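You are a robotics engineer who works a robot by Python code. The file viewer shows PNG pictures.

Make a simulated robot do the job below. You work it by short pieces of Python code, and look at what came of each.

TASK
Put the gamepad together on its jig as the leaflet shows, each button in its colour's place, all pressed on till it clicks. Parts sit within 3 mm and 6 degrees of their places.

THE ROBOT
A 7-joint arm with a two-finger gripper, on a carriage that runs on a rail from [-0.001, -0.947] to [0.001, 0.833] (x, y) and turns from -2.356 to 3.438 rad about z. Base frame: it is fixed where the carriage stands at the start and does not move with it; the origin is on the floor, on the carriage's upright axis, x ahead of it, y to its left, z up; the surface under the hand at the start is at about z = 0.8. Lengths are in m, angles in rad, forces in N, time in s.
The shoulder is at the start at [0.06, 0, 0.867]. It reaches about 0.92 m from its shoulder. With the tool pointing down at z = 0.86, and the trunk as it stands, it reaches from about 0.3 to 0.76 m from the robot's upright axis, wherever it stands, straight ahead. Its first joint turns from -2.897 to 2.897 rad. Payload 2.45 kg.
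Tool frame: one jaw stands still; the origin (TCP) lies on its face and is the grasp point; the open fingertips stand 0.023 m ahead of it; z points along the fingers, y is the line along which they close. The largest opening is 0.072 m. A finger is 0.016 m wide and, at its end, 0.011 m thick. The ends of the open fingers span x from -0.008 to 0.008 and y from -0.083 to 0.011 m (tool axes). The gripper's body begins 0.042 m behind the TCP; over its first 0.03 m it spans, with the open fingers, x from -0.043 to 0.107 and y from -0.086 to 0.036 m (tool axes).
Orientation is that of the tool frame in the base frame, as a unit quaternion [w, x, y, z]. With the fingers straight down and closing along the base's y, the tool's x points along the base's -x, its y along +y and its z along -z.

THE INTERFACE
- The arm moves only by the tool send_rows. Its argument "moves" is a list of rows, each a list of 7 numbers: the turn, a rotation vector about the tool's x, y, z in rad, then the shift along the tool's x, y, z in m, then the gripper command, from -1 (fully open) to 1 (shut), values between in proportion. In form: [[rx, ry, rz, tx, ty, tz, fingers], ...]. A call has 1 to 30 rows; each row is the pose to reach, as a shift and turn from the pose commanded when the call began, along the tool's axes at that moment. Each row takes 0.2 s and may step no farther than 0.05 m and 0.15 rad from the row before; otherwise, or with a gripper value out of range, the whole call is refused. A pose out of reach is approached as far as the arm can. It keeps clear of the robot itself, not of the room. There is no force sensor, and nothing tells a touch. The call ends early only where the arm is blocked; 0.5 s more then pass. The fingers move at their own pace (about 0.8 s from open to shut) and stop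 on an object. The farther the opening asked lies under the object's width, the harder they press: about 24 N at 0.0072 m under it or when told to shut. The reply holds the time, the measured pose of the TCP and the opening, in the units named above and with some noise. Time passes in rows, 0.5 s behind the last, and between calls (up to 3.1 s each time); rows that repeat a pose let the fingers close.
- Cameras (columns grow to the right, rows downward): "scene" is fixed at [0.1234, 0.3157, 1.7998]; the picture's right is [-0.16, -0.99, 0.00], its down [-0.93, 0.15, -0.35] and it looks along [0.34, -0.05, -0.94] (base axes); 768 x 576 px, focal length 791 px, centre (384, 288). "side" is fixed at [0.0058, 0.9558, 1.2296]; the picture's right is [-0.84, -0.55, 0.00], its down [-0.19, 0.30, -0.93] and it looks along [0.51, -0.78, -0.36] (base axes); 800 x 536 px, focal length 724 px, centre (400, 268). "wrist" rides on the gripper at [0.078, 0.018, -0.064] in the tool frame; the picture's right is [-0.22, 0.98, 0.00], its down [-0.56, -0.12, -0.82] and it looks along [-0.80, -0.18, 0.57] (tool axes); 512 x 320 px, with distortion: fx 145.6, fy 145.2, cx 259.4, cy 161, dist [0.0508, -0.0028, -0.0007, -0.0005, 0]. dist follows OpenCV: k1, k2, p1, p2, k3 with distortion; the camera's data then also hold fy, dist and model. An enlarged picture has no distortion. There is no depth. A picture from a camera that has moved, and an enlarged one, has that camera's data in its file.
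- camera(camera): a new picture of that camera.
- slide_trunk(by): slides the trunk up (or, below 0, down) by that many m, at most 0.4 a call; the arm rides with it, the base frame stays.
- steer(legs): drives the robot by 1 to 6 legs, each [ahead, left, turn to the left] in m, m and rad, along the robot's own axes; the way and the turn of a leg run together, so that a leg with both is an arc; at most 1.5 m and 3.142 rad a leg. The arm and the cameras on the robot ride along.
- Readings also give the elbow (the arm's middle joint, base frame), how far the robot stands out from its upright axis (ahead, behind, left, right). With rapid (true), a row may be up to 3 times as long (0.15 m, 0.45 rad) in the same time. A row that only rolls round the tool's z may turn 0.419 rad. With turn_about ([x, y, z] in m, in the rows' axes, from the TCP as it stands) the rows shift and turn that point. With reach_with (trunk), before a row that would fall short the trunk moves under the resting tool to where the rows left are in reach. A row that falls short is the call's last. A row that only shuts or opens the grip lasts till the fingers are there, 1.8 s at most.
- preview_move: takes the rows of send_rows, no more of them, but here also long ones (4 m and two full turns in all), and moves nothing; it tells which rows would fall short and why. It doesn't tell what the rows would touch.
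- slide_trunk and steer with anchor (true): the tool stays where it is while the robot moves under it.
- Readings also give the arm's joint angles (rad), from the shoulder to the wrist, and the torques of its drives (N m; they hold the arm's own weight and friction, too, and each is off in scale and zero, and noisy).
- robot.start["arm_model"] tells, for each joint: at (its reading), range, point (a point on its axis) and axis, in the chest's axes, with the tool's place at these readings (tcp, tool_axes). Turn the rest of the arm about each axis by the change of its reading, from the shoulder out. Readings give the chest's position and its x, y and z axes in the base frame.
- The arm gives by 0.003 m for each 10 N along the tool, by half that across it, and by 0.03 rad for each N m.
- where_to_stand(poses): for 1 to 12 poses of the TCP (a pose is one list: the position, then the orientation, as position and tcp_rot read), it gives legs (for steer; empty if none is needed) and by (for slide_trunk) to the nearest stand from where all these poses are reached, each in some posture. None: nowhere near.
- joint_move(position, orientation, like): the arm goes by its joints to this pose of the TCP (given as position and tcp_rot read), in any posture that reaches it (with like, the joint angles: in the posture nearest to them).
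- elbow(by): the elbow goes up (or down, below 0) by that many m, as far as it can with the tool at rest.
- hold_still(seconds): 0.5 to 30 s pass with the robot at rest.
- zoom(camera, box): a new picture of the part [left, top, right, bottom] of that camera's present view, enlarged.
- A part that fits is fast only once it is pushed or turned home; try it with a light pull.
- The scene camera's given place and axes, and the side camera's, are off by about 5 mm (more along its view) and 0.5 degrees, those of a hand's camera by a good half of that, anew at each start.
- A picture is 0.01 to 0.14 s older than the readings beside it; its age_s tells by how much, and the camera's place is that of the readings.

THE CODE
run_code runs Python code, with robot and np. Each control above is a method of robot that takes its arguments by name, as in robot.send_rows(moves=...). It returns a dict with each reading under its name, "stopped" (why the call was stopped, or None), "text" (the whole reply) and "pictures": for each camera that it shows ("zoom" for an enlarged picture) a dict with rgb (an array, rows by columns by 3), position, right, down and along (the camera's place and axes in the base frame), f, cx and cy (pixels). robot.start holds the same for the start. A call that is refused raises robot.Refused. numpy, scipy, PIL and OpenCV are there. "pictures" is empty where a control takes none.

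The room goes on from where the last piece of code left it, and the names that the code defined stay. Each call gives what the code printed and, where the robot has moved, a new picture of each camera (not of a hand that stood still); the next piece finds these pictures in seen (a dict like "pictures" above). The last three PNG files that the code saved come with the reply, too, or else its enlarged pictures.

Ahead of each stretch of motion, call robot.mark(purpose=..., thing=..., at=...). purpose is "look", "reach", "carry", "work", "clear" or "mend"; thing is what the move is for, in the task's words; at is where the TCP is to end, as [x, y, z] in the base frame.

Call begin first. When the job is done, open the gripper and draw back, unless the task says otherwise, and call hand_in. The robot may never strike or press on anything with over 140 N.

Request:
begin()

```text
The code runs in /workdir/runs/start0.
t: 0.0
position: [0.4622, 0.0489, 1.0515]
tcp_rot: [0.0, 0.001, 1.0, 0.0]
grip_width: 0.0722
joint angles: [-0.138, 0.106, -0.014, 1.686, -0.48, 1.613, -0.356]
joint torques: [-0.42, -11.44, -0.09, -5.29, -0.11, -0.04, 0.1]
elbow: [0.1421, 0.0109, 1.2659]
trunk travel left (down, up): [-0.35, 0.24]
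robot x, y, heading: [-0.0016, -0.0047, 0.001]
stands out: [0.519, 0.228, 1.043, 1.157]
chest position: [0.0003, -0.0012, 0.8669]
chest axes: [[1.0, 0.0, 0.0], [0.0, 1.0, 0.0], [0.0, 0.0, 1.0]]
at 0 s; pictures: scene, wrist, side
```

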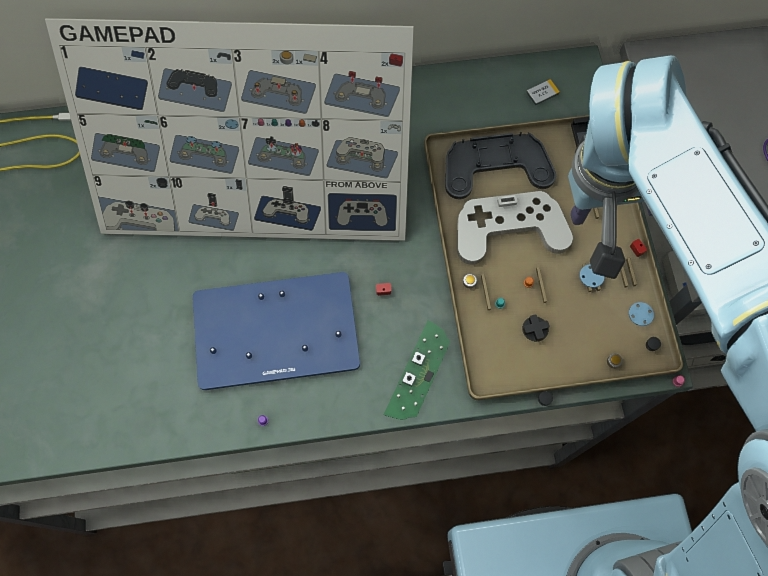

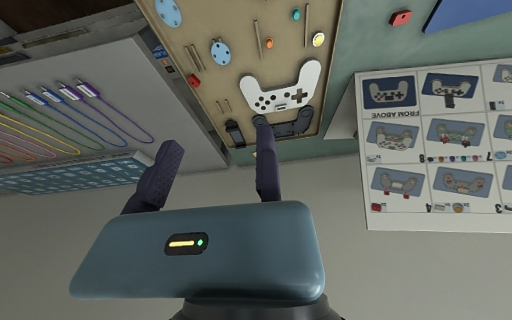

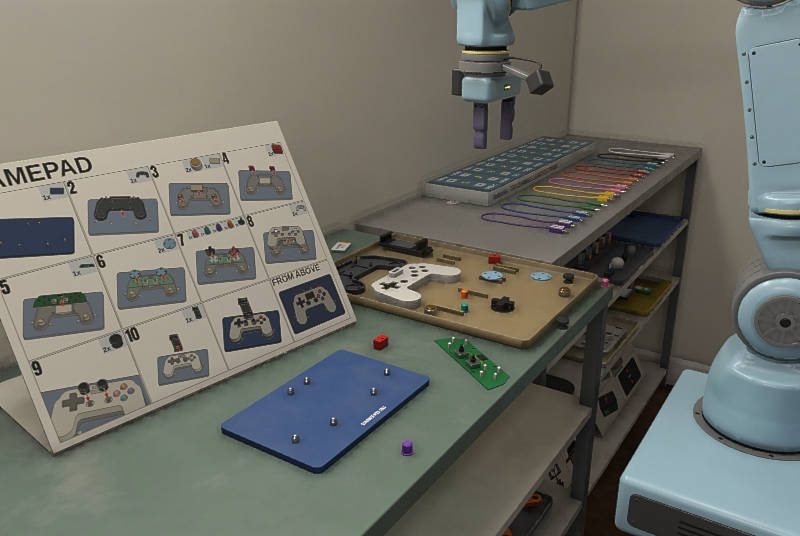

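```python
from PIL import Image
import cv2, json
def sv(p,name):
    Image.fromarray(np.asarray(p['rgb']).astype(np.uint8)).save(name)
def Z(cam,box,name=None):
    r=robot.zoom(camera=cam,box=box)
    p=r['pictures']['zoom']
    if name: sv(p,name)
    return p
print(robot.start.keys())
print(robot.start['arm_model'])
p=Z('scene',[50,30,240,135],'a.png')
print({k:v for k,v in p.items() if k!='rgb'},p['rgb'].shape)
p=Z('scene',[225,30,415,135],'b.png')
p=Z('scene',[60,105,250,240],'c.png')
```

```text
dict_keys(['stopped', 'text', 't', 'position', 'tcp_rot', 'grip_width', 'joint angles', 'joint torques', 'elbow', 'trunk travel left (down, up)', 'robot x, y, heading', 'stands out', 'chest position', 'chest axes', 'pictures', 'arm_model'])
{'at': [-0.13806, 0.10594, -0.01379, 1.68512, -0.47944, 1.61303, -0.35692], 'range': [[-2.86234, 2.86234], [-1.46608, 2.05949], [-2.56563, 2.56563], [0.03491, 2.56563], [-2.86234, 2.86234], [-2.86234, 2.86234], [-3.00197, 3.00197]], 'point': [[0.06, 0.0, -0.1684], [0.06, 0.0, 0.0], [0.0728, 0.0018, 0.1211], [0.1403, 0.0106, 0.3996], [0.249, 0.0243, 0.4142], [0.4624, 0.0509, 0.3661], [0.4624, 0.0509, 0.2961]], 'axis': [[0.0, 0.0, -1.0], [-0.1377, 0.9905, 0.0], [0.1048, 0.0146, 0.9944], [-0.124, 0.9923, -0.0015], [0.9683, 0.1207, -0.2186], [0.3025, 0.8114, -0.5002], [-0.0001, 0.0, -1.0]], 'slides': [False, False, False, False, False, False, False], 'tcp': [0.4624, 0.0509, 0.1845], 'tool_axes': [[-1.0, 0.0, 0.0001], [0.0, 1.0, 0.0], [-0.0001, 0.0, -1.0]]}
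{'position': array([0.1234, 0.3157, 1.7998]), 'right': array([-0.1563, -0.9877,  0.    ]), 'down': array([-0.9264,  0.1466, -0.3468]), 'along': array([ 0.3425, -0.0542, -0.9379]), 'f': 3198.4, 'cx': 1350.1, 'cy': 1118.7, 'age_s': 0.048} (576, 768, 3)
at 0 s; pictures: a.png, b.png, c.png
```

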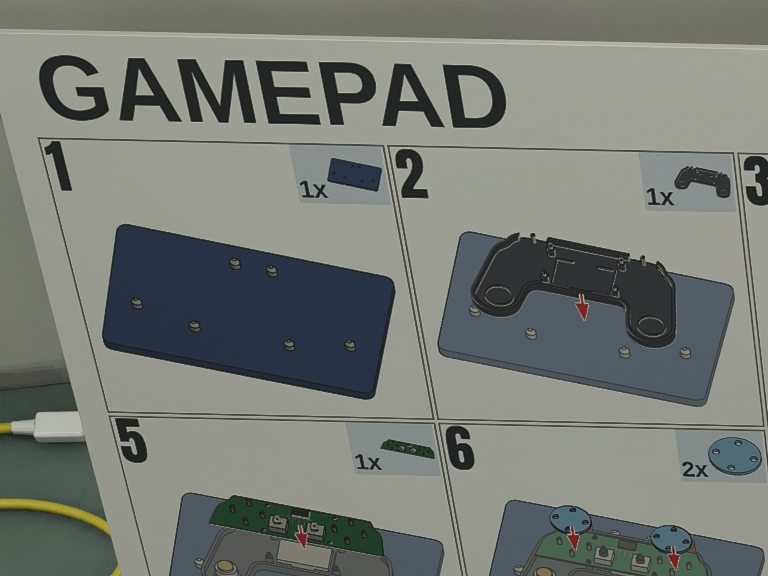

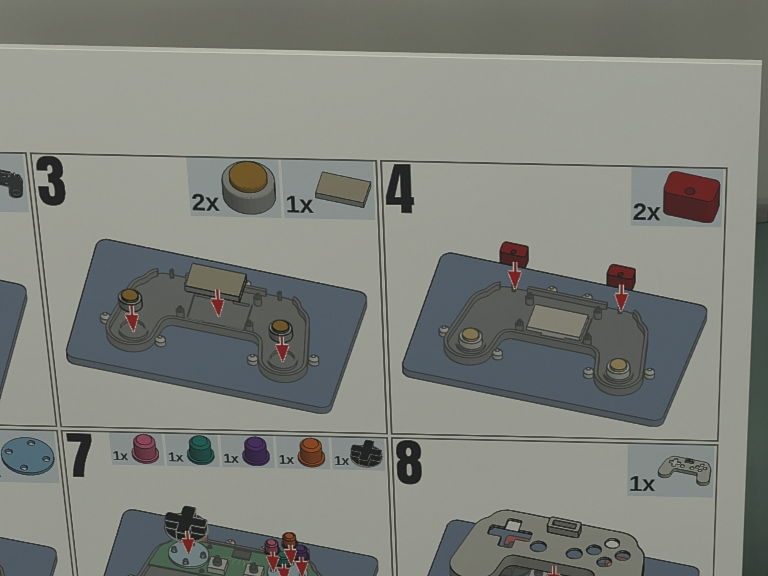

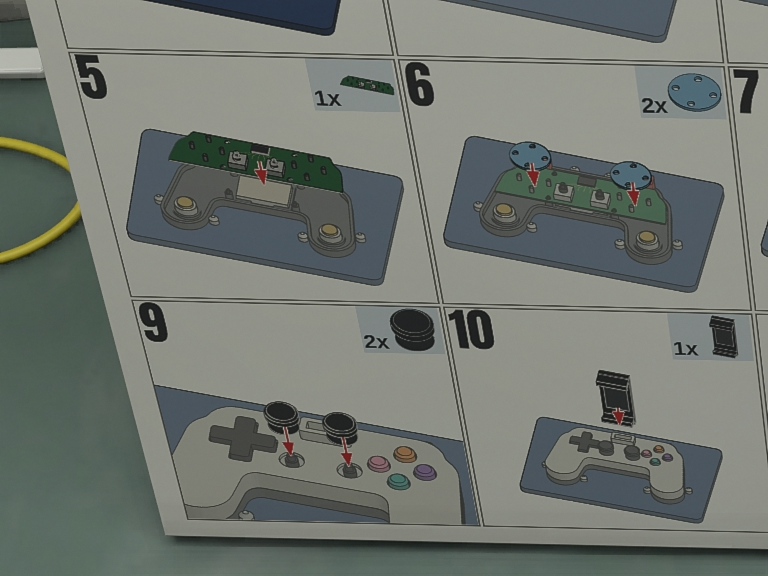

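```python
p=Z('scene',[232,110,328,182],'a.png')
p=Z('scene',[312,110,408,182],'b.png')
p=Z('scene',[312,172,408,244],'c.png')
```

```text
at 0 s; pictures: a.png, b.png, c.png
```

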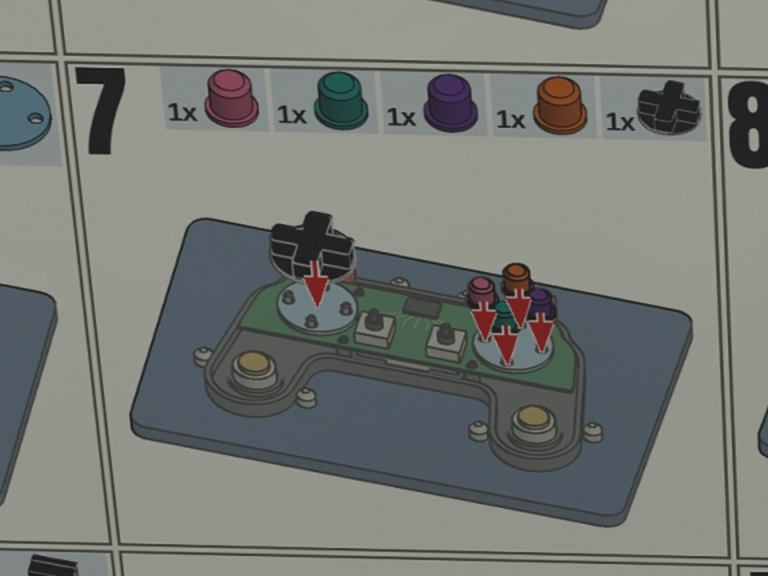

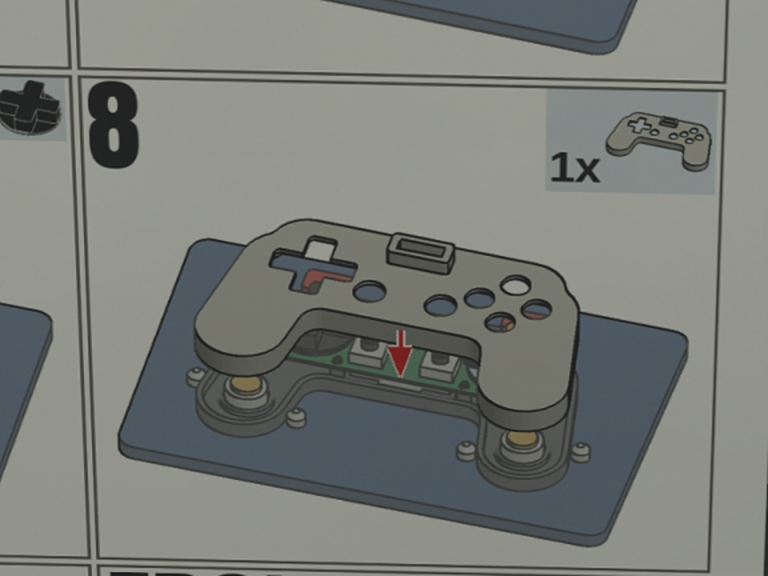

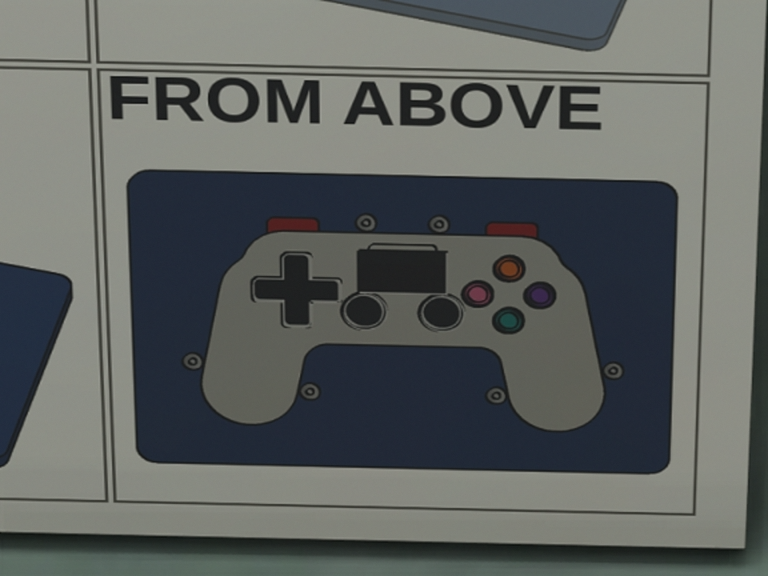

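```python
p=Z('scene',[240,172,336,244],'a.png')
p=Z('scene',[160,172,256,244],'b.png')
p=Z('scene',[85,172,181,244],'c.png')
```

```text
at 0 s; pictures: a.png, b.png, c.png
```

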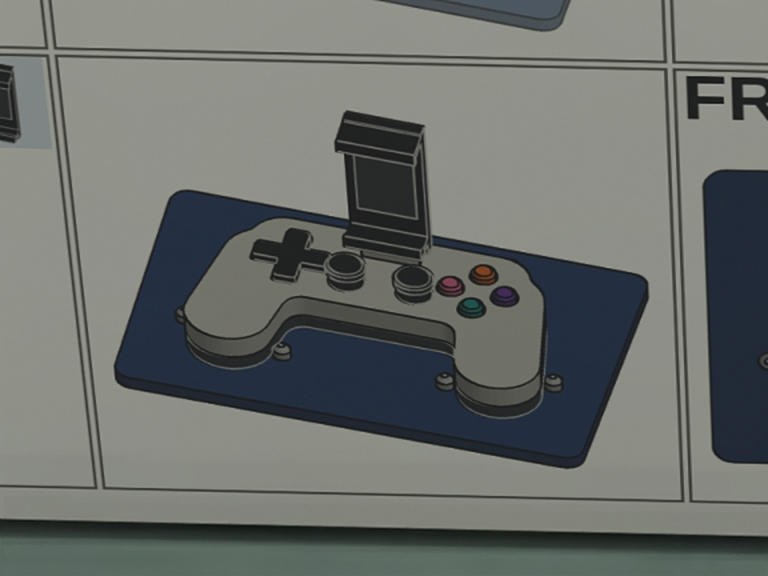

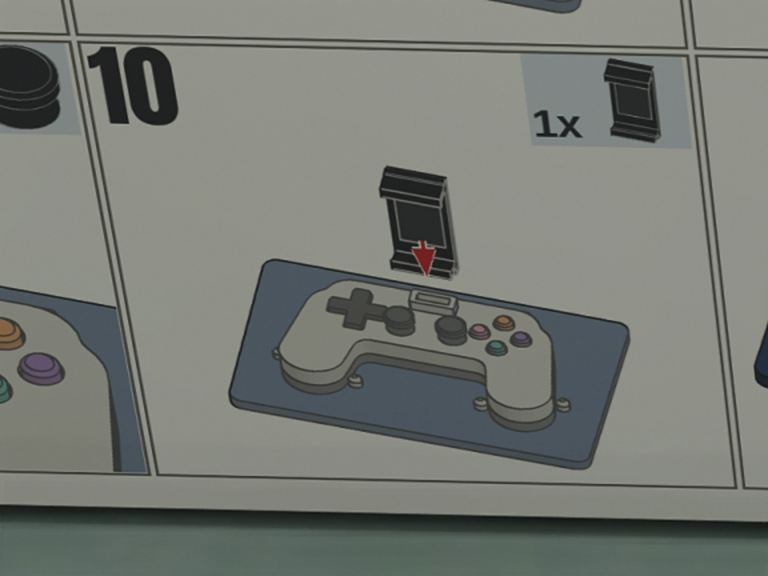

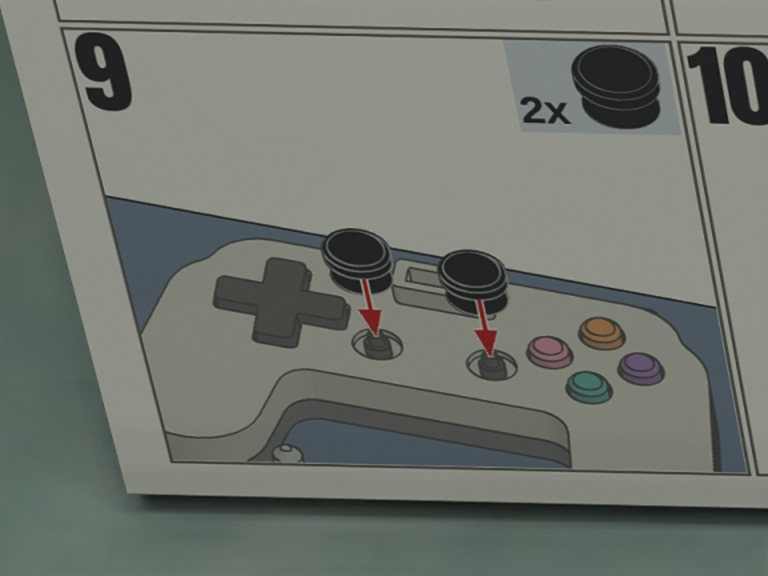

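```python
p=Z('scene',[145,45,241,117],'a.png')
p=Z('scene',[230,45,326,117],'b.png')
p=Z('scene',[312,48,408,120],'c.png')
```

```text
at 0 s; pictures: a.png, b.png, c.png
```

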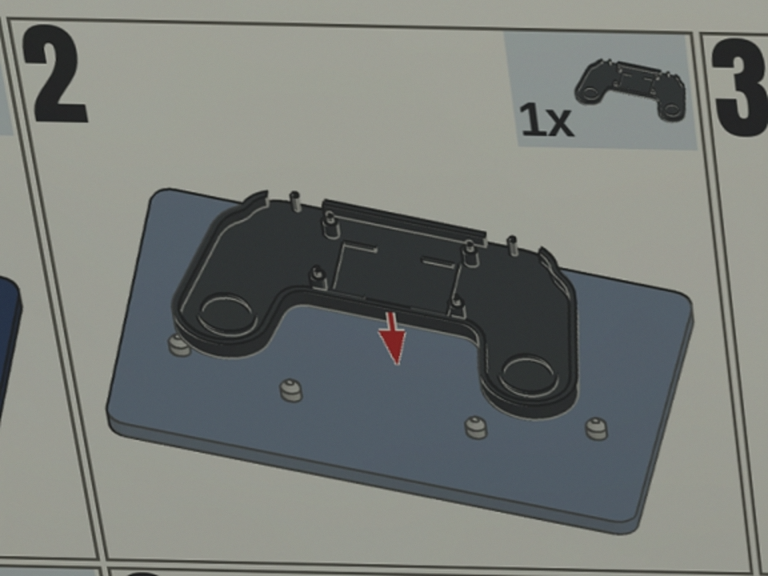

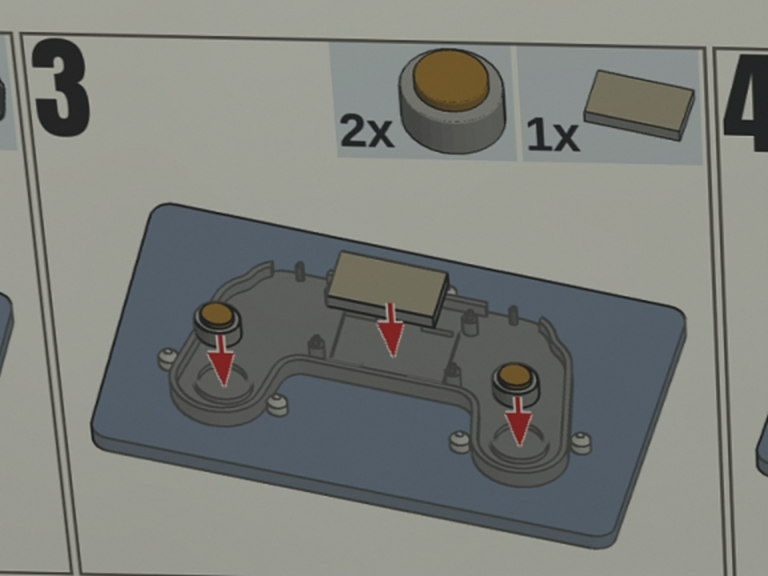

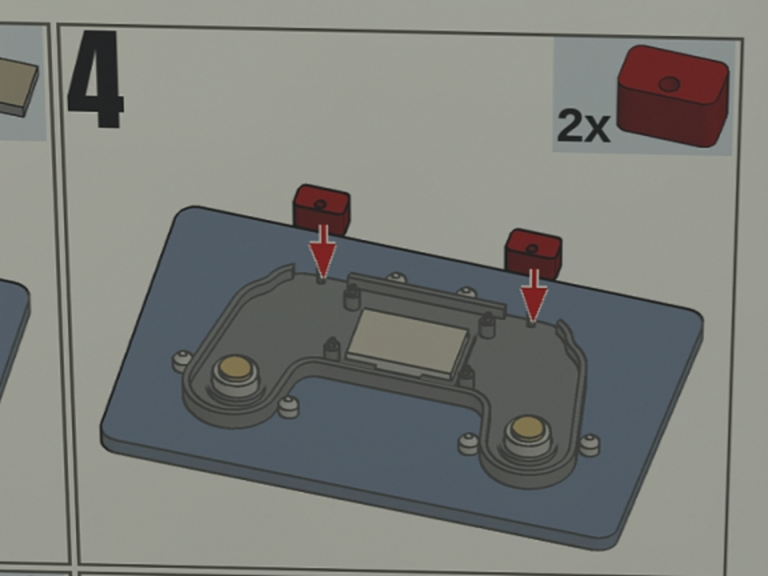

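```python
p=Z('scene',[75,112,171,184],'a.png')
p=Z('scene',[155,112,251,184],'b.png')
p=Z('scene',[380,100,780,400],'c.png')
```

```text
Traceback (most recent call last):
  File "code5", line 4, in <module>
    p=Z('scene',[380,100,780,400],'c.png')
  File "code1", line 7, in Z
    r=robot.zoom(camera=cam,box=box)
Refused: 780 is not a number from 0 to 768
at 0 s; pictures: a.png, b.png
```

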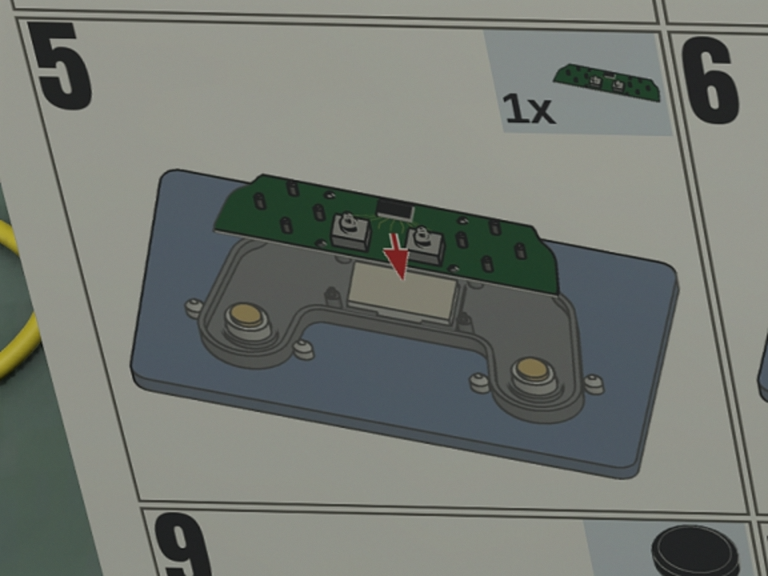

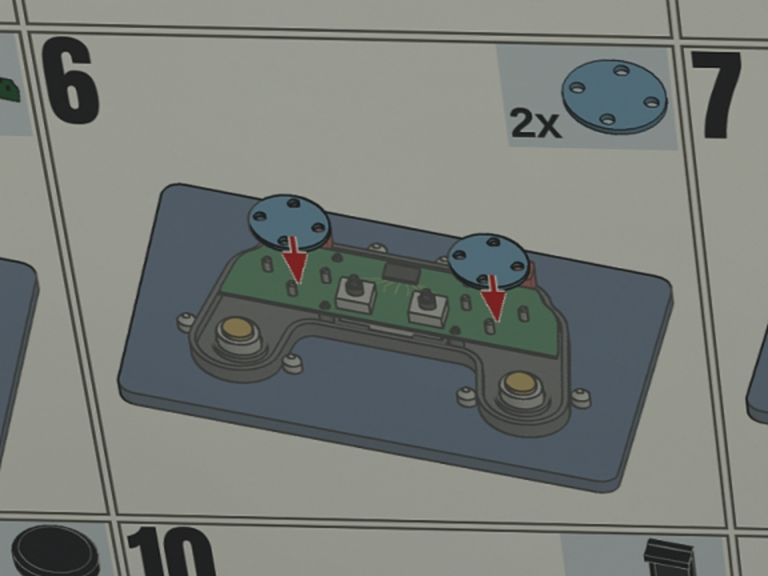

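```python
p=Z('scene',[420,110,620,270],'a.png')
p=Z('scene',[440,240,700,420],'b.png')
p=Z('scene',[180,250,460,440],'c.png')
```

```text
at 0 s; pictures: a.png, b.png, c.png
```

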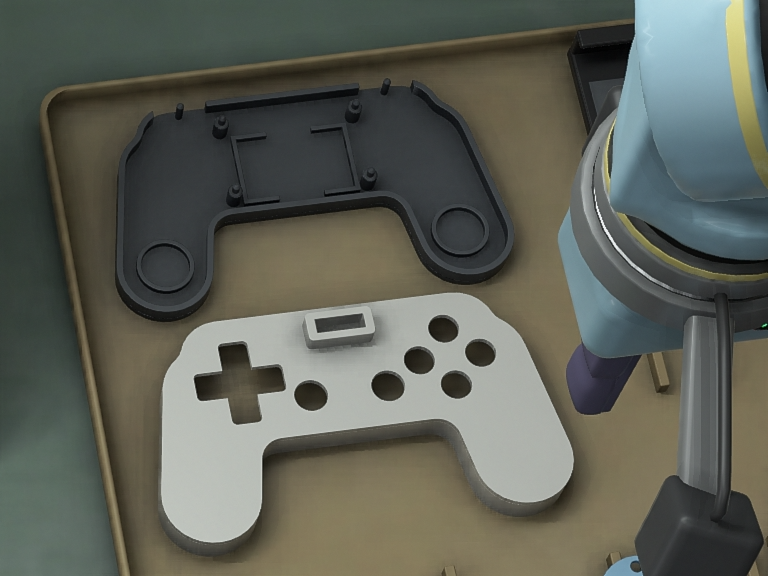

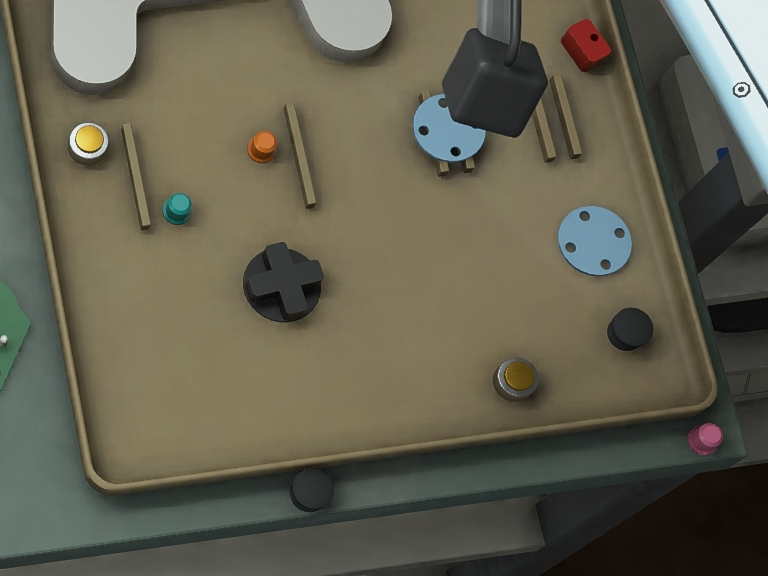

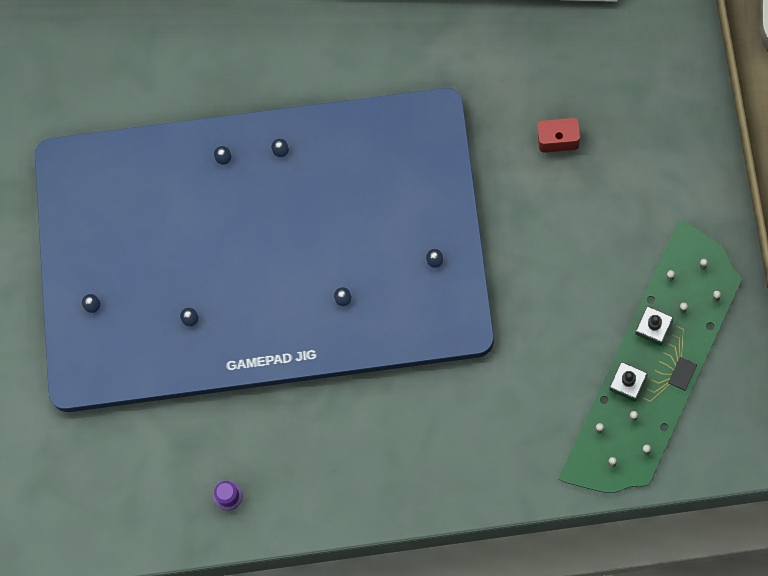

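```python
p=Z('side',[320,220,480,325],'a.png')
p=Z('side',[450,235,620,350],'b.png')
p=Z('side',[210,320,520,490],'c.png')
```

```text
at 0 s; pictures: a.png, b.png, c.png
```

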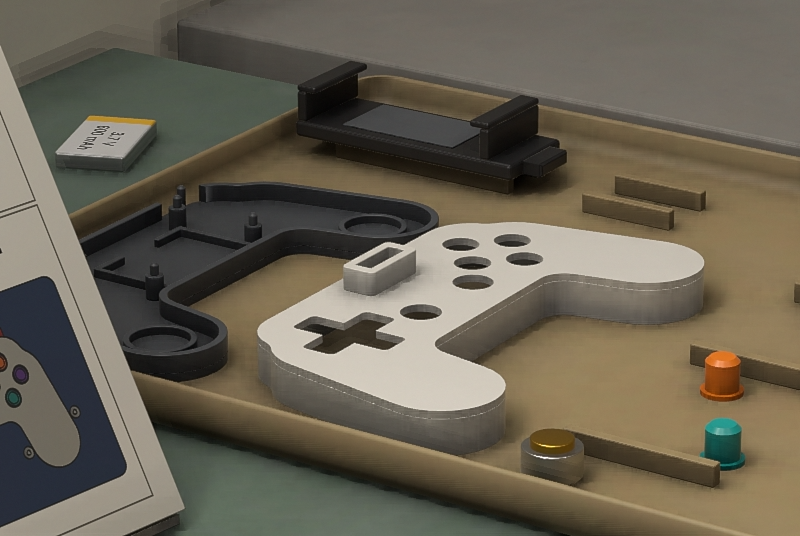

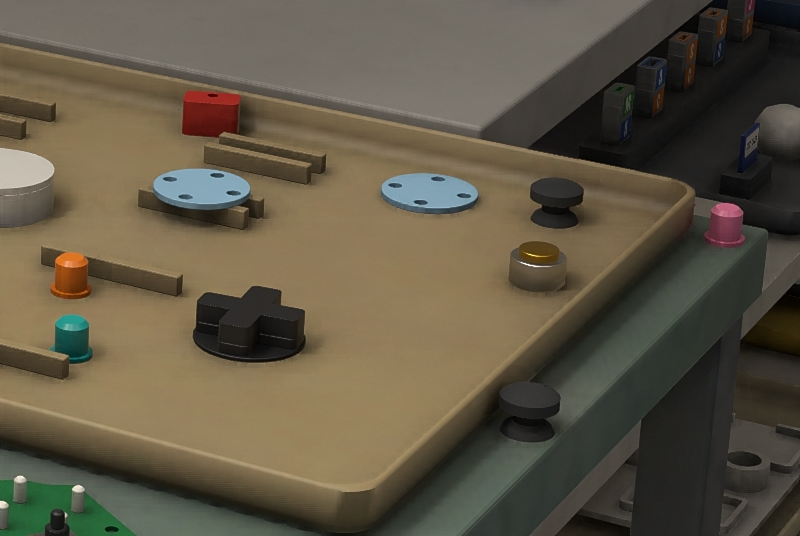

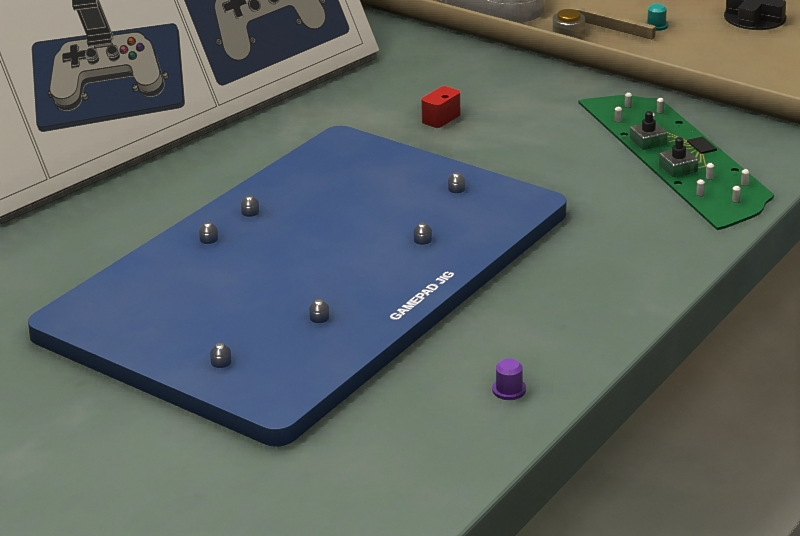

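```python
p=Z('side',[430,45,590,160],'a.png')
p=Z('wrist',[100,90,340,240],'b.png')
print({k:v for k,v in p.items() if k!='rgb'},p['rgb'].shape)
print({k:v for k,v in robot.start['pictures']['wrist'].items() if k!='rgb'})
print({k:v for k,v in robot.start['pictures']['scene'].items() if k!='rgb'})
print({k:v for k,v in robot.start['pictures']['side'].items() if k!='rgb'})
p=Z('wrist',[140,0,340,165],'c.png')
print(robot.start['text'])
```

```text
{'position': array([0.3846, 0.0692, 1.1153]), 'right': array([ 0.2171,  0.9761, -0.0011]), 'down': array([ 0.5595, -0.1235,  0.8196]), 'along': array([ 0.7998, -0.1785, -0.5731]), 'f': 314.8, 'cx': 333.7, 'cy': 151.4, 'age_s': 0.027} (320, 512, 3)
{'position': array([0.3846, 0.0692, 1.1153]), 'right': array([ 0.2171,  0.9761, -0.0011]), 'down': array([ 0.5595, -0.1235,  0.8196]), 'along': array([ 0.7998, -0.1785, -0.5731]), 'f': 145.6, 'cx': 259.4, 'cy': 161.0, 'fy': 145.2, 'dist': array([ 0.0508, -0.0028, -0.0007, -0.0005,  0.    ]), 'model': 'radial', 'age_s': 0.027}
{'position': array([0.1234, 0.3157, 1.7998]), 'right': array([-0.1563, -0.9877,  0.    ]), 'down': array([-0.9264,  0.1466, -0.3468]), 'along': array([ 0.3425, -0.0542, -0.9379]), 'f': 791.3, 'cx': 384.0, 'cy': 288.0, 'age_s': 0.048}
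{'position': array([0.0058, 0.9558, 1.2296]), 'right': array([-0.8381, -0.5455,  0.    ]), 'down': array([-0.1944,  0.2987, -0.9343]), 'along': array([ 0.5097, -0.783 , -0.3564]), 'f': 724.2, 'cx': 400.0, 'cy': 268.0, 'age_s': 0.027}
t: 0.0
position: [0.4622, 0.0489, 1.0515]
tcp_rot: [0.0, 0.001, 1.0, 0.0]
grip_width: 0.0722
joint angles: [-0.138, 0.106, -0.014, 1.686, -0.48, 1.613, -0.356]
joint torques: [-0.42, -11.44, -0.09, -5.29, -0.11, -0.04, 0.1]
elbow: [0.1421, 0.0109, 1.2659]
trunk travel left (down, up): [-0.35, 0.24]
robot x, y, heading: [-0.0016, -0.0047, 0.001]
stands out: [0.519, 0.228, 1.043, 1.157]
chest position: [0.0003, -0.0012, 0.8669]
chest axes: [[1.0, 0.0, 0.0], [0.0, 1.0, 0.0], [0.0, 0.0, 1.0]]
at 0 s; pictures: a.png, b.png, c.png
```

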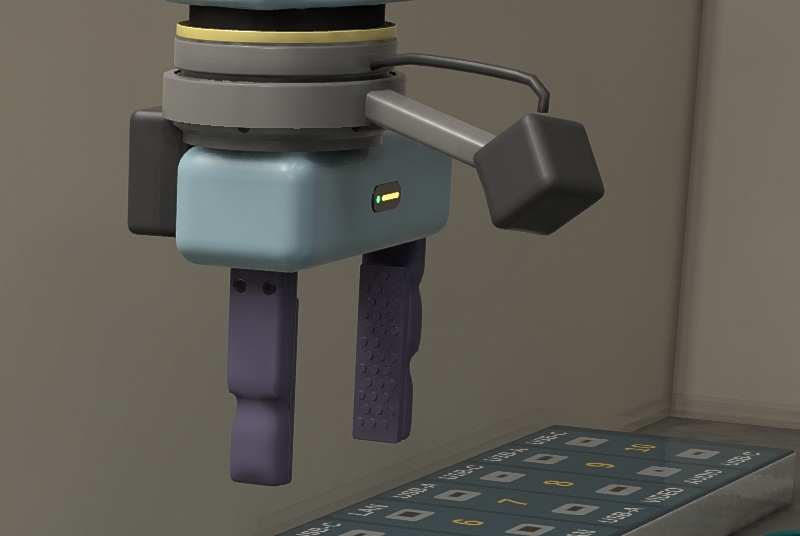

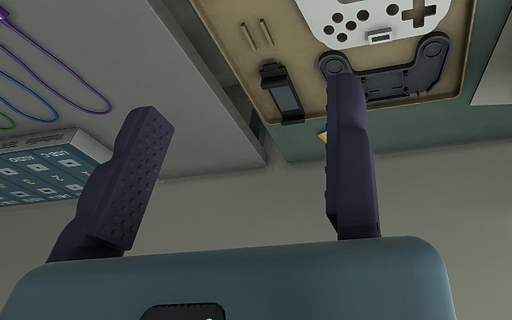

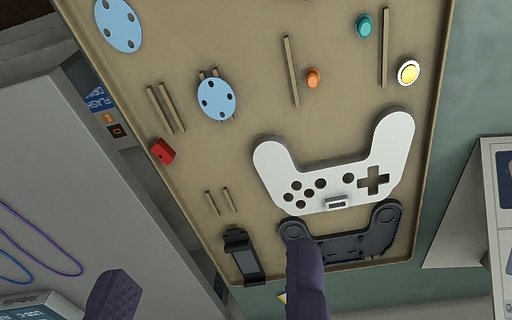

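```python
import time, pickle
from scipy.spatial.transform import Rotation as Rot
from scipy.optimize import least_squares
from PIL import ImageDraw
np.set_printoptions(precision=4,suppress=True,linewidth=160)
def Rmat(p):
    M=np.array([p['right'],p['down'],p['along']],float).T
    U,_,Vt=np.linalg.svd(M); return U@Vt
CAM={}
for c in ['scene','side']:
    p=robot.start['pictures'][c]
    CAM[c]=dict(R=Rmat(p),t=np.array(p['position'],float),f=p['f'],cx=p['cx'],cy=p['cy'],W=p['rgb'].shape[1],H=p['rgb'].shape[0])
CAM0={c:{k:(v.copy() if hasattr(v,'copy') else v) for k,v in CAM[c].items()} for c in CAM}
def mosaic(cam,box,S=6):
    # returns picture dict with one set of intrinsics, S times enlarged
    c=CAM[cam]; W,H=c['W'],c['H']
    l,t,r,b=box
    tw,th=W/S,H/S
    out=np.zeros((int((b-t)*S),int((r-l)*S),3),np.uint8)
    f=c['f']*S; cx=(c['cx']-l)*S; cy=(c['cy']-t)*S
    y=t
    while y<b:
        x=l
        while x<r:
            x0=min(max(x-2,0),W-np.ceil(tw)); y0=min(max(y-2,0),H-np.ceil(th))
            p=Z(cam,[float(x0),float(y0),float(x0+tw),float(y0+th)])
            s=f/p['f']
            # continuous pixel coords (centre of pixel i at i+.5)
            A=np.array([[s,0,cx-s*p['cx']+0.5*s-0.5],[0,s,cy-s*p['cy']+0.5*s-0.5]])
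            w=cv2.warpAffine(p['rgb'],A,(out.shape[1],out.shape[0]),flags=cv2.INTER_LINEAR)
            m=np.zeros(p['rgb'].shape[:2],np.uint8); m[3:-3,3:-3]=255
            m=cv2.warpAffine(m,A,(out.shape[1],out.shape[0]),flags=cv2.INTER_NEAREST)
            out[m>0]=w[m>0]
            x+=tw-4
        y+=th-4
    return dict(rgb=out,f=f,cx=cx,cy=cy,cam=cam)
t0=time.time()
p=Z('scene',[300,300,428,396]); print({k:v for k,v in p.items() if k!='rgb'},time.time()-t0)
p=Z('side',[300,300,433.33,389.33]); print({k:v for k,v in p.items() if k!='rgb'},time.time()-t0)
p=Z('wrist',[200,100,285.33,153.33]); print({k:v for k,v in p.items() if k!='rgb'},time.time()-t0)
```

```text
{'position': array([0.1234, 0.3157, 1.7998]), 'right': array([-0.1563, -0.9877,  0.    ]), 'down': array([-0.9264,  0.1466, -0.3468]), 'along': array([ 0.3425, -0.0542, -0.9379]), 'f': 4747.6, 'cx': 504.0, 'cy': -72.0, 'age_s': 0.048} 1.5542070865631104
{'position': array([0.0058, 0.9558, 1.2296]), 'right': array([-0.8381, -0.5455,  0.    ]), 'down': array([-0.1944,  0.2987, -0.9343]), 'along': array([ 0.5097, -0.783 , -0.3564]), 'f': 4346.5, 'cx': 600.2, 'cy': -192.0, 'age_s': 0.027} 2.8471386432647705
{'position': array([0.3846, 0.0692, 1.1153]), 'right': array([ 0.2171,  0.9761, -0.0011]), 'down': array([ 0.5595, -0.1235,  0.8196]), 'along': array([ 0.7998, -0.1785, -0.5731]), 'f': 879.3, 'cx': 355.7, 'cy': 365.7, 'age_s': 0.027} 3.647881269454956
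at 0 s; pictures: 025_zoom.png, 026_zoom.png, 027_zoom.png
```

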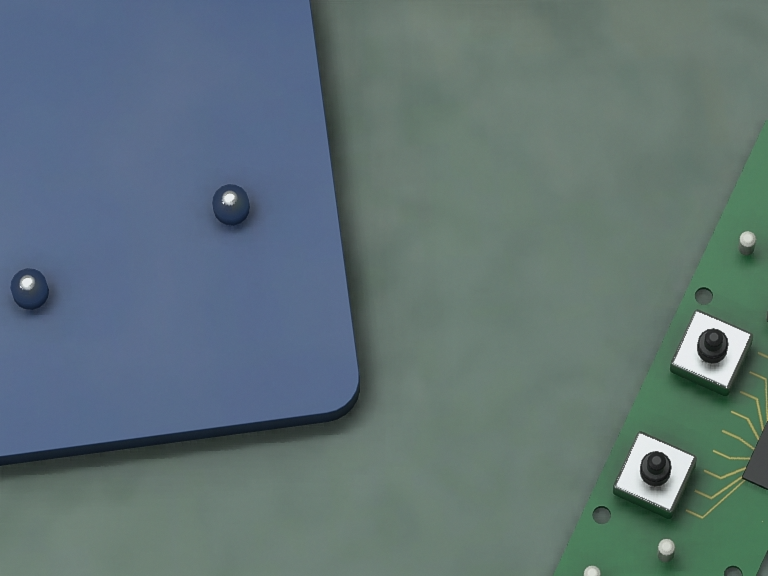

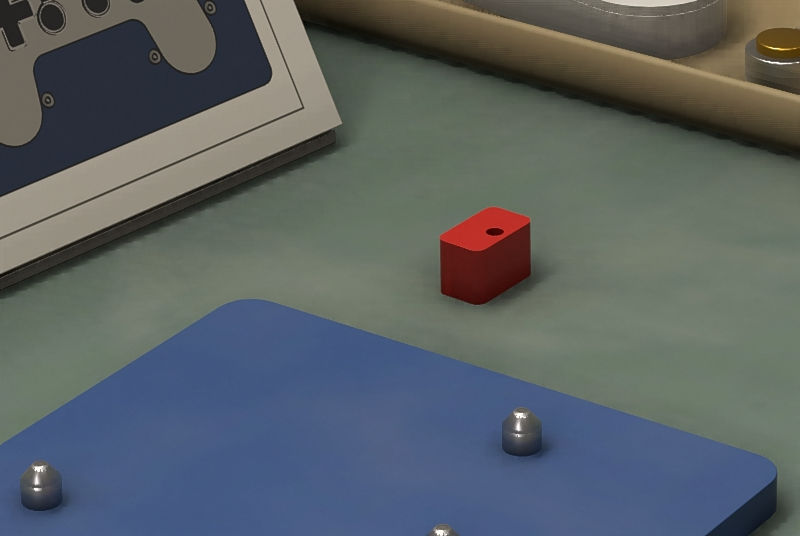

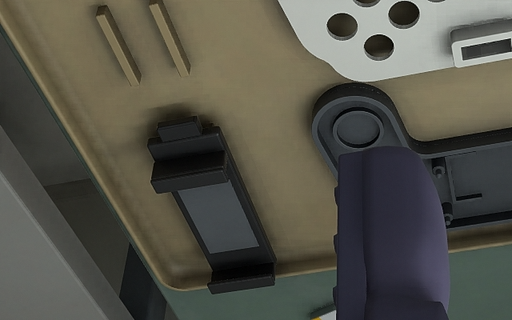

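```python
CAM['scene']['f']=4747.6/6; CAM['side']['f']=4346.5/6*133.33/(800/6)
print(CAM['scene']['f'],CAM['side']['f'])
t0=time.time()
MS0=mosaic('scene',[40,10,710,440])
print(time.time()-t0)
Image.fromarray(MS0['rgb']).resize((1340,860)).save('a.png')
```

```text
791.2666666666668 724.39855625
51.4621160030365
at 0 s; pictures: a.png
```

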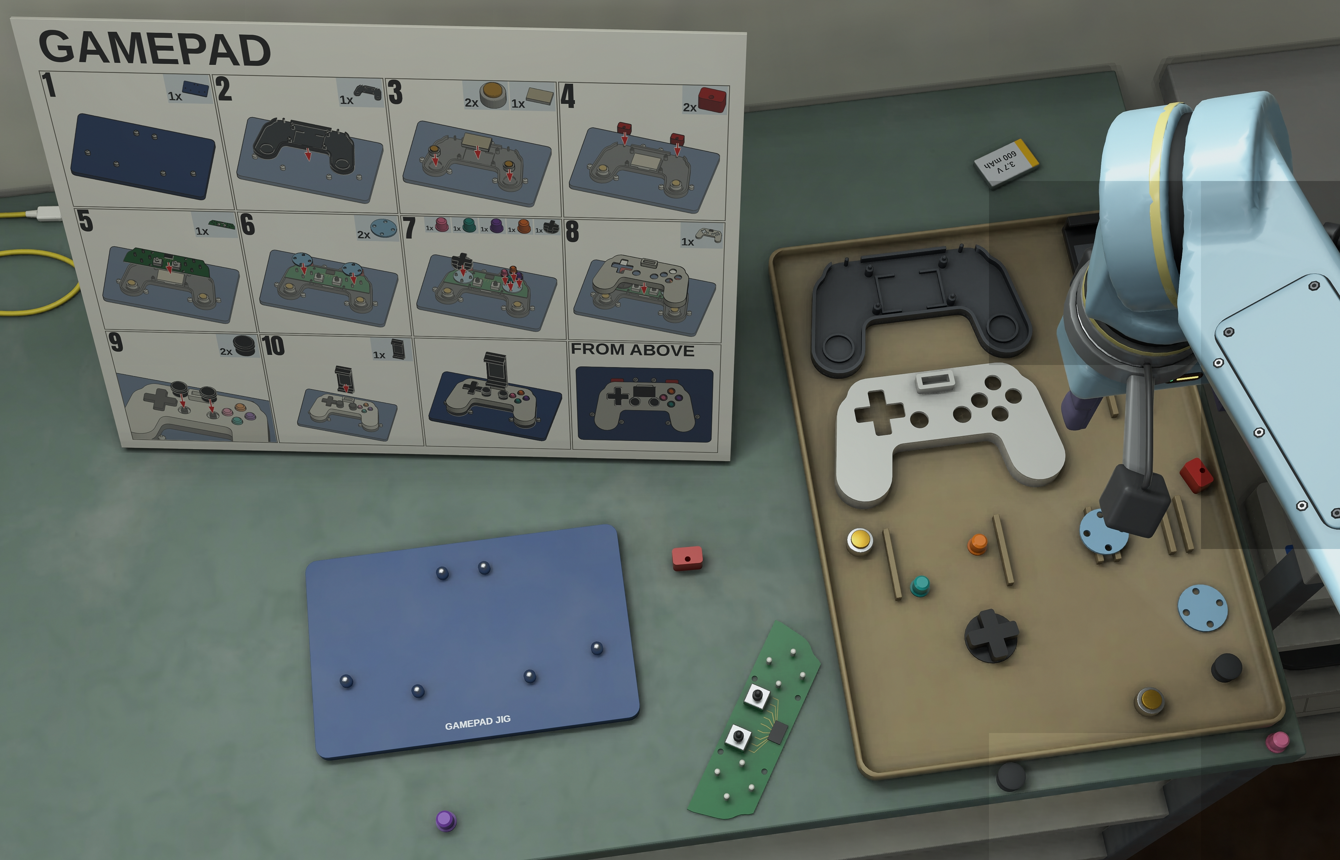

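```python
t0=time.time()
MD0=mosaic('side',[0,50,640,490])
print(time.time()-t0)
Image.fromarray(MD0['rgb']).resize((1280,880)).save('a.png')
pickle.dump((MS0,MD0),open('m0.pkl','wb'))
```

```text
44.55468392372131
at 0 s; pictures: a.png
```

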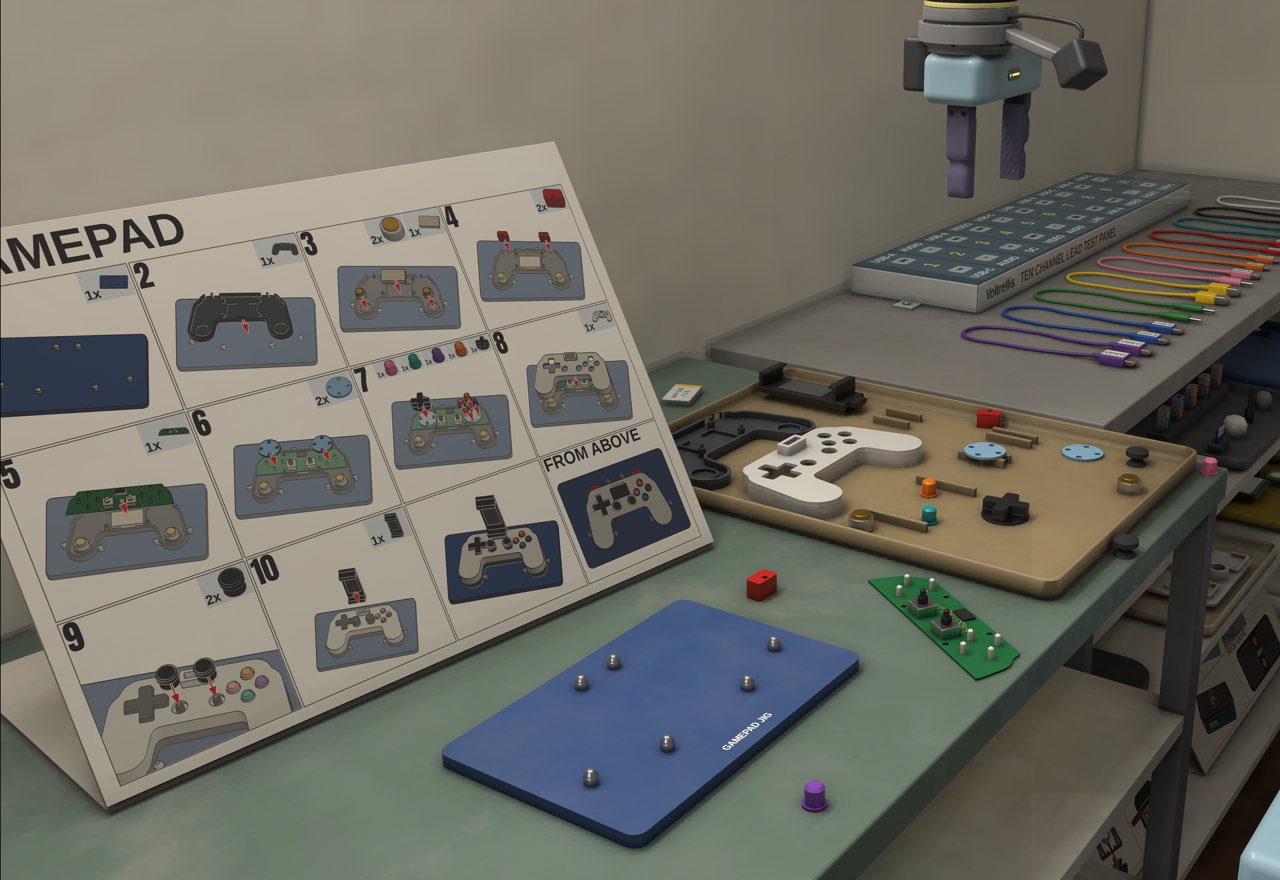

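```python
CAM['side']['f']=724.24
WD=np.array([0.0508,-0.0028,-0.0007,-0.0005,0.]); WK=np.array([[145.6,0,259.4],[0,145.2,161.0],[0,0,1]])
for i in range(5):
    r=robot.camera(camera='wrist')
    p=r['pictures']['wrist']
    print({k:v for k,v in r.items() if k not in('pictures','text')},p['position'],p['right'],p['down'])
r=robot.zoom(camera='wrist',box=[200,100,285.33,153.33]); print(r['text'], r.keys())
```

```text
{'stopped': None, 'taken': ''} [0.3846 0.0692 1.1153] [ 0.2171  0.9761 -0.0011] [ 0.5595 -0.1235  0.8196]
{'stopped': None, 'taken': ''} [0.3846 0.0692 1.1153] [ 0.2171  0.9761 -0.0011] [ 0.5595 -0.1235  0.8196]
{'stopped': None, 'taken': ''} [0.3846 0.0692 1.1153] [ 0.2171  0.9761 -0.0011] [ 0.5595 -0.1235  0.8196]
{'stopped': None, 'taken': ''} [0.3846 0.0692 1.1153] [ 0.2171  0.9761 -0.0011] [ 0.5595 -0.1235  0.8196]
{'stopped': None, 'taken': ''} [0.3846 0.0692 1.1153] [ 0.2171  0.9761 -0.0011] [ 0.5595 -0.1235  0.8196]
6.04 times; it has an f, cx and cy of its own dict_keys(['stopped', 'text', '6.04 times; it has an f, cx and cy of its own', 'pictures'])
at 0 s; pictures: 093_zoom.png
```

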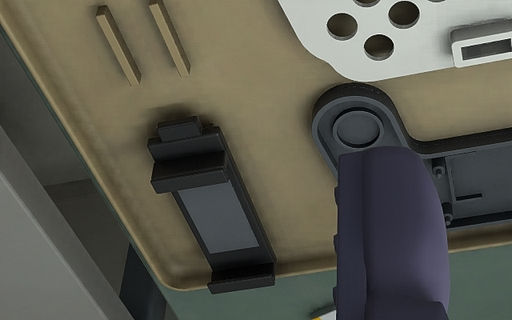

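```python
def wdist(xy):
    pts=np.c_[np.atleast_2d(xy),np.ones(len(np.atleast_2d(xy)))]
    return cv2.projectPoints(pts,np.zeros(3),np.zeros(3),WK,WD)[0].reshape(-1,2)
def wmosaic(nb,S=6):
    # nb: normalised box x0,y0,x1,y1
    f=145.6*S
    x0,y0,x1,y1=nb
    out=np.zeros((int((y1-y0)*f),int((x1-x0)*f),3),np.uint8)
    cx=-x0*f; cy=-y0*f
    tw,th=512/S,320/S
    dx=tw/145.6*0.80; dy=th/145.6*0.80
    nx=max(1,int(np.ceil((x1-x0)/dx))); ny=max(1,int(np.ceil((y1-y0)/dy)))
    best=np.zeros(out.shape[:2],np.float32)
    for j in range(ny):
        for i in range(nx):
            c=wdist([x0+(i+.5)*(x1-x0)/nx,y0+(j+.5)*(y1-y0)/ny])[0]
            l=float(np.clip(c[0]-tw/2,0,512-tw-1e-6)); t=float(np.clip(c[1]-th/2,0,320-th-1e-6))
            p=Z('wrist',[l,t,l+tw,t+th])
            s=f/p['f']
            A=np.array([[s,0,cx-s*p['cx']+0.5*s-0.5],[0,s,cy-s*p['cy']+0.5*s-0.5]])
            w=cv2.warpAffine(p['rgb'],A,(out.shape[1],out.shape[0]),flags=cv2.INTER_LINEAR)
            H_,W_=p['rgb'].shape[:2]
            m=np.minimum.outer(np.minimum(np.arange(H_),np.arange(H_)[::-1]),np.minimum(np.arange(W_),np.arange(W_)[::-1])).astype(np.float32)
            m=cv2.warpAffine(m,A,(out.shape[1],out.shape[0]),flags=cv2.INTER_NEAREST)
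            k=m>best
            out[k]=w[k]; best[k]=m[k]
    return dict(rgb=out,f=f,cx=cx,cy=cy,cam='wrist',Rn=Rmat(p),tn=np.array(p['position'],float))
HE=dict(r=np.zeros(3),t=np.zeros(3))   # correction of hand camera in its own axes
def pose(pic):
    if pic['cam']=='wrist':
        if 'Rfix' in pic: return pic['Rfix'],pic['tfix']
        return pic['Rn']@Rot.from_rotvec(HE['r']).as_matrix(), pic['tn']+pic['Rn']@HE['t']
    return CAM[pic['cam']]['R'],CAM[pic['cam']]['t']
def proj(pic,X):
    R,t=pose(pic); q=(np.asarray(X,float)-t)@R
    return np.stack([pic['f']*q[...,0]/q[...,2]+pic['cx'],pic['f']*q[...,1]/q[...,2]+pic['cy']],-1)
def nrm(pic,uv):
    uv=np.asarray(uv,float); return np.stack([(uv[...,0]-pic['cx'])/pic['f'],(uv[...,1]-pic['cy'])/pic['f']],-1)
def ray(pic,uv):
    R,t=pose(pic); n=nrm(pic,uv); d=np.concatenate([n,np.ones(n.shape[:-1]+(1,))],-1)@R.T
    return t,d/np.linalg.norm(d,axis=-1,keepdims=True)
def onz(pic,uv,z):
    t,d=ray(pic,uv); return t+d*((z-t[2])/d[...,2:3])
def tri(obs):
    A=np.zeros((3,3));b=np.zeros(3)
    for pic,uv in obs:
        t,d=ray(pic,uv); M=np.eye(3)-np.outer(d,d); A+=M;b+=M@t
    X=np.linalg.solve(A,b)
    e=[np.linalg.norm(np.cross(X-ray(p,uv)[0],ray(p,uv)[1])) for p,uv in obs]
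    return X,np.array(e)
def ortho(pic,c,half,z,res=0.0002,yaw=0.):
    # top view, up=+x (turned by yaw), left=+y ; half=(hx,hy)
    hx,hy=(half,half) if np.isscalar(half) else half
    H=int(round(2*hx/res));W=int(round(2*hy/res))
    a=hx-(np.arange(H)+.5)*res; b=hy-(np.arange(W)+.5)*res
    A,B=np.meshgrid(a,b,indexing='ij')
    X=np.stack([c[0]+np.cos(yaw)*A-np.sin(yaw)*B,c[1]+np.sin(yaw)*A+np.cos(yaw)*B,np.full_like(A,z)],-1)
    uv=proj(pic,X).astype(np.float32)-0.5
    im=cv2.remap(pic['rgb'],uv[...,0],uv[...,1],cv2.INTER_CUBIC)
    return dict(rgb=im,X=X,c=np.array(c[:2]),hx=hx,hy=hy,res=res,z=z,yaw=yaw,pic=pic)
def o2w(o,uv):
    uv=np.asarray(uv,float); A=o['hx']-uv[...,1]*o['res'];B=o['hy']-uv[...,0]*o['res']; y=o['yaw']
    return np.stack([o['c'][0]+np.cos(y)*A-np.sin(y)*B,o['c'][1]+np.sin(y)*A+np.cos(y)*B,np.full_like(A,o['z'])],-1)
def w2o(o,X):
    X=np.asarray(X,float); dx=X[...,0]-o['c'][0];dy=X[...,1]-o['c'][1];y=o['yaw']
    A=np.cos(y)*dx+np.sin(y)*dy;B=-np.sin(y)*dx+np.cos(y)*dy
    return np.stack([(o['hy']-B)/o['res'],(o['hx']-A)/o['res']],-1)
def gam(im,g=1.0,gain=1.0):
    return np.clip(255*((im/255.)*gain)**g,0,255).astype(np.uint8)
def save(ims,name='a.png',axis=1):
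    if not isinstance(ims,(list,tuple)): ims=[ims]
    ims=[i['rgb'] if isinstance(i,dict) else i for i in ims]
    if axis==1:
        H=max(i.shape[0] for i in ims); ims=[np.pad(i,((0,H-i.shape[0]),(0,4),(0,0))) for i in ims]
    else:
        W=max(i.shape[1] for i in ims); ims=[np.pad(i,((0,4),(0,W-i.shape[1]),(0,0))) for i in ims]
    Image.fromarray(np.concatenate(ims,axis)).save(name)
t0=time.time()
MW0=wmosaic([-0.8,-1.05,1.55,0.1]); print(time.time()-t0)
save(cv2.resize(MW0['rgb'],None,fx=.66,fy=.66,interpolation=cv2.INTER_AREA))
for a,b in [((442,571),(582,675)),((597,646),(773,637)),((688,559),(765,576)),((1203,608),(1082,452)),((919,420),(794,465)),((993,383),(828,432))]:
    print(tri([(MS0,np.array(a)*3),(MD0,np.array(b)*3)]))
```

```text
24.124165534973145
(array([0.4999, 0.4217, 0.8112]), array([0.0005, 0.0005]))
(array([0.4327, 0.3274, 0.812 ]), array([0.0011, 0.0011]))
(array([0.4844, 0.2595, 0.8098]), array([0.0016, 0.0016]))
(array([ 0.4013, -0.0723,  0.804 ]), array([0.004, 0.004]))
(array([0.5668, 0.0885, 0.8091]), array([0.008, 0.008]))
(array([0.5772, 0.0323, 0.818 ]), array([0.0026, 0.0026]))
at 0 s; pictures: a.png
```

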